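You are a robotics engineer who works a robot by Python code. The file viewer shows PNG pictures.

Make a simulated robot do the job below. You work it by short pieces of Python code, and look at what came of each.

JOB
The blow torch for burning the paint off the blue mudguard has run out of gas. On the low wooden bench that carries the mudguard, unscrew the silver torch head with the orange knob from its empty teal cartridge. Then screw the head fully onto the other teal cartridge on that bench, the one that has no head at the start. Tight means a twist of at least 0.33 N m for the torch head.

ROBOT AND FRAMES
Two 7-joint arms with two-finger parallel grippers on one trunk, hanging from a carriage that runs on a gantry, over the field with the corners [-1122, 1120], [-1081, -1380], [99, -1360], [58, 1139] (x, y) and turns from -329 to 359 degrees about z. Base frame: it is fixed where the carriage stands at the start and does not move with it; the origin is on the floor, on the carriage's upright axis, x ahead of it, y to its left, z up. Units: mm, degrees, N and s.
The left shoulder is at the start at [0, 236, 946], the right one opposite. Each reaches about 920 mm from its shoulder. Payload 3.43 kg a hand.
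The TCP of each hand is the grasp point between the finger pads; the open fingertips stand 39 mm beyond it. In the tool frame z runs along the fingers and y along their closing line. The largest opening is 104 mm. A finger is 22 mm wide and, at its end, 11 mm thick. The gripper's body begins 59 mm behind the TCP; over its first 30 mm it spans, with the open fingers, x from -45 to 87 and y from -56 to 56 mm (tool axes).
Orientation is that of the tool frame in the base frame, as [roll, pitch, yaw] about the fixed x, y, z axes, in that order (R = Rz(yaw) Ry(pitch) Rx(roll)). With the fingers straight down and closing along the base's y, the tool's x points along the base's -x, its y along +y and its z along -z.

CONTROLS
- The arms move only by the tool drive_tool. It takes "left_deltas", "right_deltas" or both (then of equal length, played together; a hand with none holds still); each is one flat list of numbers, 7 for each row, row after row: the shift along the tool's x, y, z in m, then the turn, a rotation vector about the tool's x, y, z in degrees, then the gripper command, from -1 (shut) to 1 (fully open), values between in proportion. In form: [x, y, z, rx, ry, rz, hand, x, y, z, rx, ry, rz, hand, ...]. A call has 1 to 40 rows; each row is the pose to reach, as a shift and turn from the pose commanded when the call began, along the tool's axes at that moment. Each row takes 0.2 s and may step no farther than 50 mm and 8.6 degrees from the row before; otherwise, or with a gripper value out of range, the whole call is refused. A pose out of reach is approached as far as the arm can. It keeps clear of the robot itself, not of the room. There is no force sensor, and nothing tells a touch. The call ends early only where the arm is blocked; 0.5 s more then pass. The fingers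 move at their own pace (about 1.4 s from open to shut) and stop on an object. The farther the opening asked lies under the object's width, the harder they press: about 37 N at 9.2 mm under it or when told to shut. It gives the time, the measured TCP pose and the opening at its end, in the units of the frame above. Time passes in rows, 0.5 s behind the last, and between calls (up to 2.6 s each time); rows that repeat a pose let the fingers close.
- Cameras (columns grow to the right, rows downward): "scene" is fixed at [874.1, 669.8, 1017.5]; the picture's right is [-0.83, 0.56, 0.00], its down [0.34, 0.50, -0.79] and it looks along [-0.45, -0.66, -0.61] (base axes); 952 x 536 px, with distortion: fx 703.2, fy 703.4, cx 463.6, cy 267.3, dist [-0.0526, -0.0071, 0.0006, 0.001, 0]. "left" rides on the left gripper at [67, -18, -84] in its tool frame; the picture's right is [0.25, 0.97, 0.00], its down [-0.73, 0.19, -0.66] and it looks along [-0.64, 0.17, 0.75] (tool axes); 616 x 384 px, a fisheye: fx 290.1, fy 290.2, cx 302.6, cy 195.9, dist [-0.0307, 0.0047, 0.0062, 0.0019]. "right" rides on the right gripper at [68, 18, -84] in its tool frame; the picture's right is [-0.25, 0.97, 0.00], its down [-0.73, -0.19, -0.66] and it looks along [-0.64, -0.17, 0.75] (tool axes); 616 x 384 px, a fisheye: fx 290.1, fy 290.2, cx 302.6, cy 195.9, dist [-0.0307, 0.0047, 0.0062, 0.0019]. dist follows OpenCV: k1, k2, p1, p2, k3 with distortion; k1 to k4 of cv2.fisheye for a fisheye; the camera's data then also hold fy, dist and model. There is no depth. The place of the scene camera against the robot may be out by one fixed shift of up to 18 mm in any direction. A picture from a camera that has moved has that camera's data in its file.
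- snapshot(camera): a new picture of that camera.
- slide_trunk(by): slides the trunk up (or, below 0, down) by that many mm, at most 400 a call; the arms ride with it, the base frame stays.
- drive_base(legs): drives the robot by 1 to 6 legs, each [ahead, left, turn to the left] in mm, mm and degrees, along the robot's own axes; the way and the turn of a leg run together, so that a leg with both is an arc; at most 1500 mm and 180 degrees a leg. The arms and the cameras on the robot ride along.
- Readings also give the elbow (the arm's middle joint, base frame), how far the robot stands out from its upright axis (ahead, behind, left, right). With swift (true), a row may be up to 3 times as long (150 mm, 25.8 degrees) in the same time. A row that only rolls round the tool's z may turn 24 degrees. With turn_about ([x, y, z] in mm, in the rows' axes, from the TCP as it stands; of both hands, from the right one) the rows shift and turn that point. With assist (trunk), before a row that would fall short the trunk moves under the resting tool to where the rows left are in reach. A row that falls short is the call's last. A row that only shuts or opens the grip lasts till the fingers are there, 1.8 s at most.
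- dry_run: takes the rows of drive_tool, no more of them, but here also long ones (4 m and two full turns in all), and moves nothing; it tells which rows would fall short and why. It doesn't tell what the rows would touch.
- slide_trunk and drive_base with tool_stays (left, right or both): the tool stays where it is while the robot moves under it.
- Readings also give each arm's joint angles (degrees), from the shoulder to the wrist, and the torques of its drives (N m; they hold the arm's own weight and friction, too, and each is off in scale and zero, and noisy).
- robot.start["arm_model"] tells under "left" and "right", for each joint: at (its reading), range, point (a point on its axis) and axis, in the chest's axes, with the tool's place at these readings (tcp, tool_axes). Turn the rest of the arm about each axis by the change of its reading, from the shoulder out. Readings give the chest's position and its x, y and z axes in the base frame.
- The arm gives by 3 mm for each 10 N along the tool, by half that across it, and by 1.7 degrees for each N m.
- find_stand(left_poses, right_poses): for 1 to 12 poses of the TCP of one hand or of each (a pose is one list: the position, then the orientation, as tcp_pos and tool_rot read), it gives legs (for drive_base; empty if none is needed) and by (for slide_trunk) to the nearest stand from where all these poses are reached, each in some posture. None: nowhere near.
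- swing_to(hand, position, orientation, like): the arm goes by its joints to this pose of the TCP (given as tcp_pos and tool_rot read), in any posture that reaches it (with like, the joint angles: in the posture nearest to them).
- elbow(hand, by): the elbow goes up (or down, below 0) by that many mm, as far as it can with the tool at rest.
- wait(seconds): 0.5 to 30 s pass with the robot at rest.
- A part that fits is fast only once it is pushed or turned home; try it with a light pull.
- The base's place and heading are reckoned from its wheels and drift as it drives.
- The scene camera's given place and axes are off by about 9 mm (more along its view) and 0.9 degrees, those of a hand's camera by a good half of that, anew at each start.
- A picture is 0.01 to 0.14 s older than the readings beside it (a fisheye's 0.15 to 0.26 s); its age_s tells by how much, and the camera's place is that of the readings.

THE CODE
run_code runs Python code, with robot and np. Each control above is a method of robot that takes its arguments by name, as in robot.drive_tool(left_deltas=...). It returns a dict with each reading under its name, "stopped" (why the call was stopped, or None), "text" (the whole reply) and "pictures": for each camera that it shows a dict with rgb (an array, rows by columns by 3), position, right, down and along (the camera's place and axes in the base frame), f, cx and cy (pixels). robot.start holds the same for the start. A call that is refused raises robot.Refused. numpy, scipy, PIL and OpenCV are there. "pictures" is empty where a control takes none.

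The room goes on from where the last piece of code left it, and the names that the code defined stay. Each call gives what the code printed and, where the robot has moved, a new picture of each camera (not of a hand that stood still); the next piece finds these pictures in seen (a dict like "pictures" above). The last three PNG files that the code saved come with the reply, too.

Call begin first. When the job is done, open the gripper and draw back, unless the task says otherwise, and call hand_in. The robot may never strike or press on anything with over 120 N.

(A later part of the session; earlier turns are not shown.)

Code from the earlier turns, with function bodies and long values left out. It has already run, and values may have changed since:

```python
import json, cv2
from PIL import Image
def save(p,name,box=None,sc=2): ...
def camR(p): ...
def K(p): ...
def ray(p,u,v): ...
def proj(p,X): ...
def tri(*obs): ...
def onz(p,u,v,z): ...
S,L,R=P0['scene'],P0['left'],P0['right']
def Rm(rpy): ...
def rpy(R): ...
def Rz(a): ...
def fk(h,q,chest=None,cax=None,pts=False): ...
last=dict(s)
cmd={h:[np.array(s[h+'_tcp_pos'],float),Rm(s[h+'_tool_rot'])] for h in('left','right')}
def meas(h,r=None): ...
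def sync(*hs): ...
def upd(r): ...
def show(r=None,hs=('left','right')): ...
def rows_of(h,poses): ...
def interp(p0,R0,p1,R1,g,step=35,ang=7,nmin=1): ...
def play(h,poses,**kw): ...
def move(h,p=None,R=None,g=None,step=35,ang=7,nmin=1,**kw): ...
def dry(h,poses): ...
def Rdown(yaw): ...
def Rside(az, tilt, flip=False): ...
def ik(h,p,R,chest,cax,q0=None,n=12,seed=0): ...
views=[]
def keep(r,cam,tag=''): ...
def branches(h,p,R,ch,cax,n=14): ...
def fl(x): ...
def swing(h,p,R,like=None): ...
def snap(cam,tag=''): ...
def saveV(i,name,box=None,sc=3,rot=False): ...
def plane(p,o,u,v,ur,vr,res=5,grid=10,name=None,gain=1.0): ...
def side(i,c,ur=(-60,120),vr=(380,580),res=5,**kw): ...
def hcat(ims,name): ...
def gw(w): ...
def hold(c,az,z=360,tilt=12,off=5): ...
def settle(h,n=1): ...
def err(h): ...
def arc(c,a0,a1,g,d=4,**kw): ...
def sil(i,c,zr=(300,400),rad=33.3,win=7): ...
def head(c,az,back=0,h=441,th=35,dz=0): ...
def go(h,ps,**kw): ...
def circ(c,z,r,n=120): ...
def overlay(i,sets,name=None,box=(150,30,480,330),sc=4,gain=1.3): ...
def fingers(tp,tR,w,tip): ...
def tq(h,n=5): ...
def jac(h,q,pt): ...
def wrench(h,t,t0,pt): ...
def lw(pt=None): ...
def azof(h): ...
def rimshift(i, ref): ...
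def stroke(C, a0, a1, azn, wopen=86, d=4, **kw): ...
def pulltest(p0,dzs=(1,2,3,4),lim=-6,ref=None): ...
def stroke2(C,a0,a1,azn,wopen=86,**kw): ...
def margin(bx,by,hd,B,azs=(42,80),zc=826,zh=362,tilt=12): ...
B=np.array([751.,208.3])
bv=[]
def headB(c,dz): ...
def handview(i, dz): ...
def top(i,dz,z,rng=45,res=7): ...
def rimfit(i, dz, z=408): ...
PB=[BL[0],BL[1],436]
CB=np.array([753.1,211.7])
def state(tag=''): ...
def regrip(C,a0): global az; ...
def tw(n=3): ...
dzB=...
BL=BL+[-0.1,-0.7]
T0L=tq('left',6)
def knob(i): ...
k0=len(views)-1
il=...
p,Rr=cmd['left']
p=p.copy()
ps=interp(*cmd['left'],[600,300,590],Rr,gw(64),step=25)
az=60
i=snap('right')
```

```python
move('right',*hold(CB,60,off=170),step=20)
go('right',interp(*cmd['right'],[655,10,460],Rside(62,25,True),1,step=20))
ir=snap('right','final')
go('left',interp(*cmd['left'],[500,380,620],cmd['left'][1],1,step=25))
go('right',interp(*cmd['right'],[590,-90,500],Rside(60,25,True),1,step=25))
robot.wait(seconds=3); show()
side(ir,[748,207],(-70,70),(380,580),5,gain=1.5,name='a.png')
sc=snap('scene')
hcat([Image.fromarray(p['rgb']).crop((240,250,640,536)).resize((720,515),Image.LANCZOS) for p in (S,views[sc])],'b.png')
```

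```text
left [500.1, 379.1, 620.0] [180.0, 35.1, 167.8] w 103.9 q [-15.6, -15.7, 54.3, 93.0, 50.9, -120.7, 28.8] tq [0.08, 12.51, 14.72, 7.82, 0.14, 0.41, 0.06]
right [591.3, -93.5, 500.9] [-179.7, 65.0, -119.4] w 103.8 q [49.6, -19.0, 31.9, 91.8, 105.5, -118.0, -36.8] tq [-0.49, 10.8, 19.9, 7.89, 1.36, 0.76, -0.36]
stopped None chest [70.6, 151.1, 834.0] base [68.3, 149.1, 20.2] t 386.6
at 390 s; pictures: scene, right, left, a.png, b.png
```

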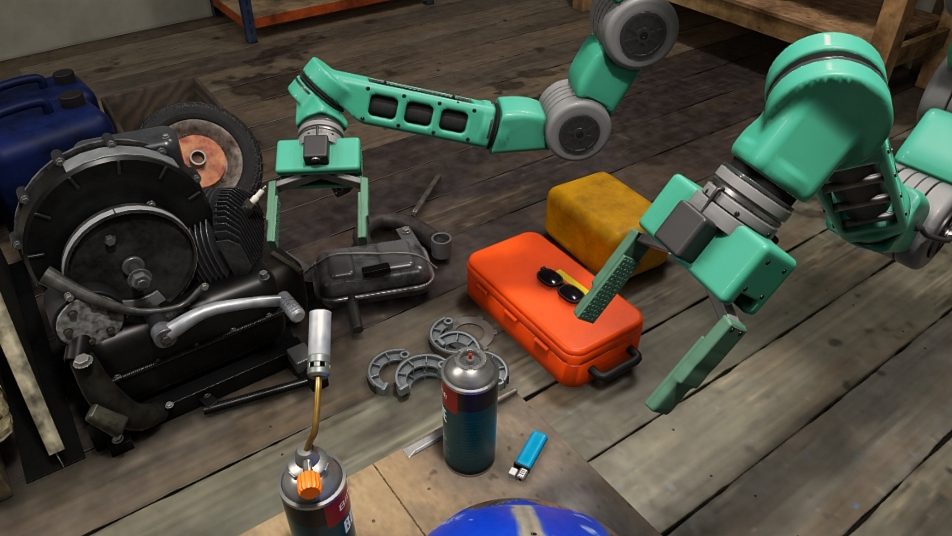

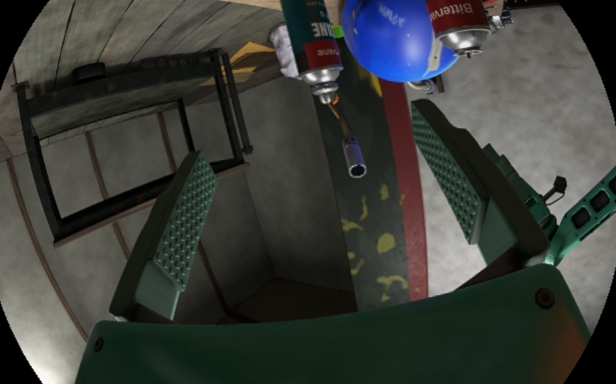

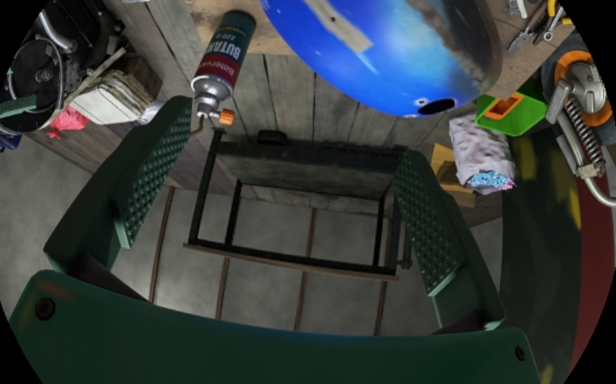

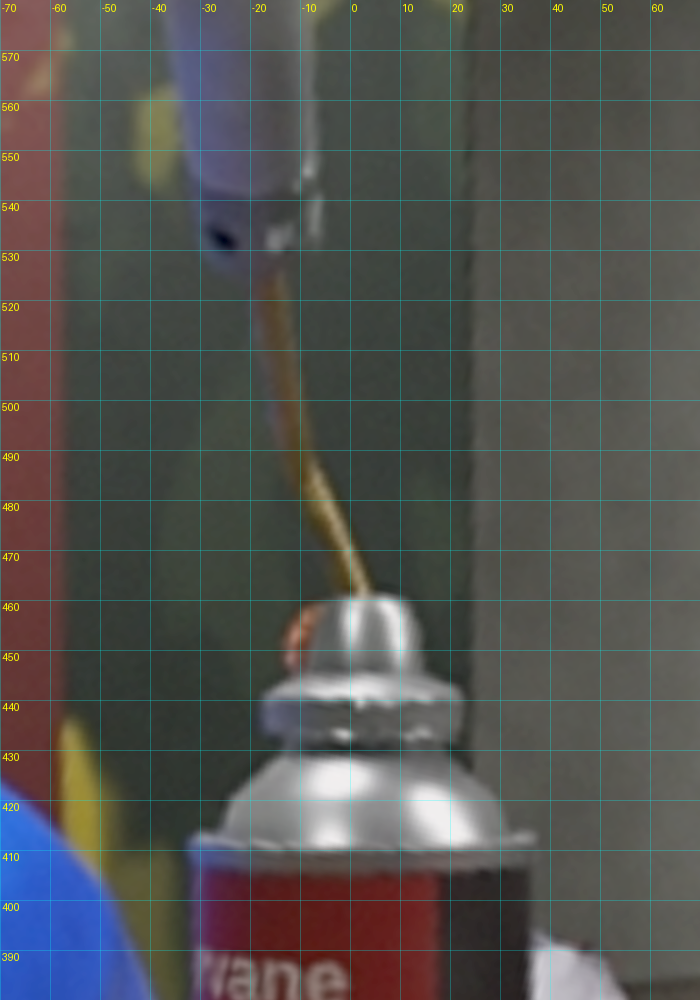

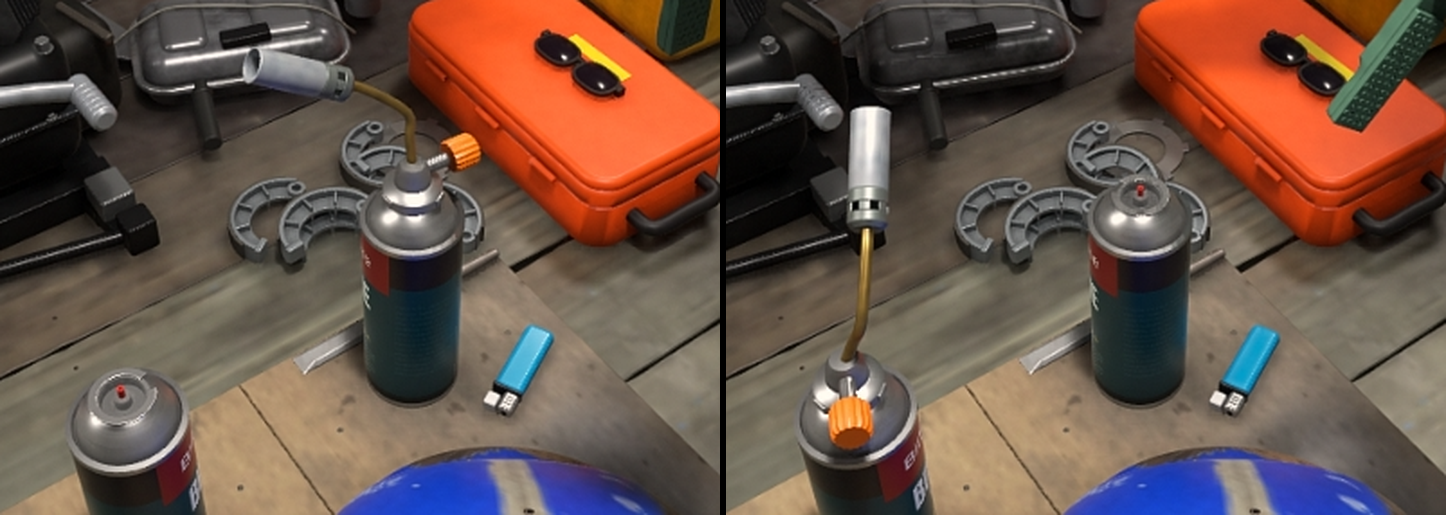

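Request:
hand_in()

```text
Handed in.
```

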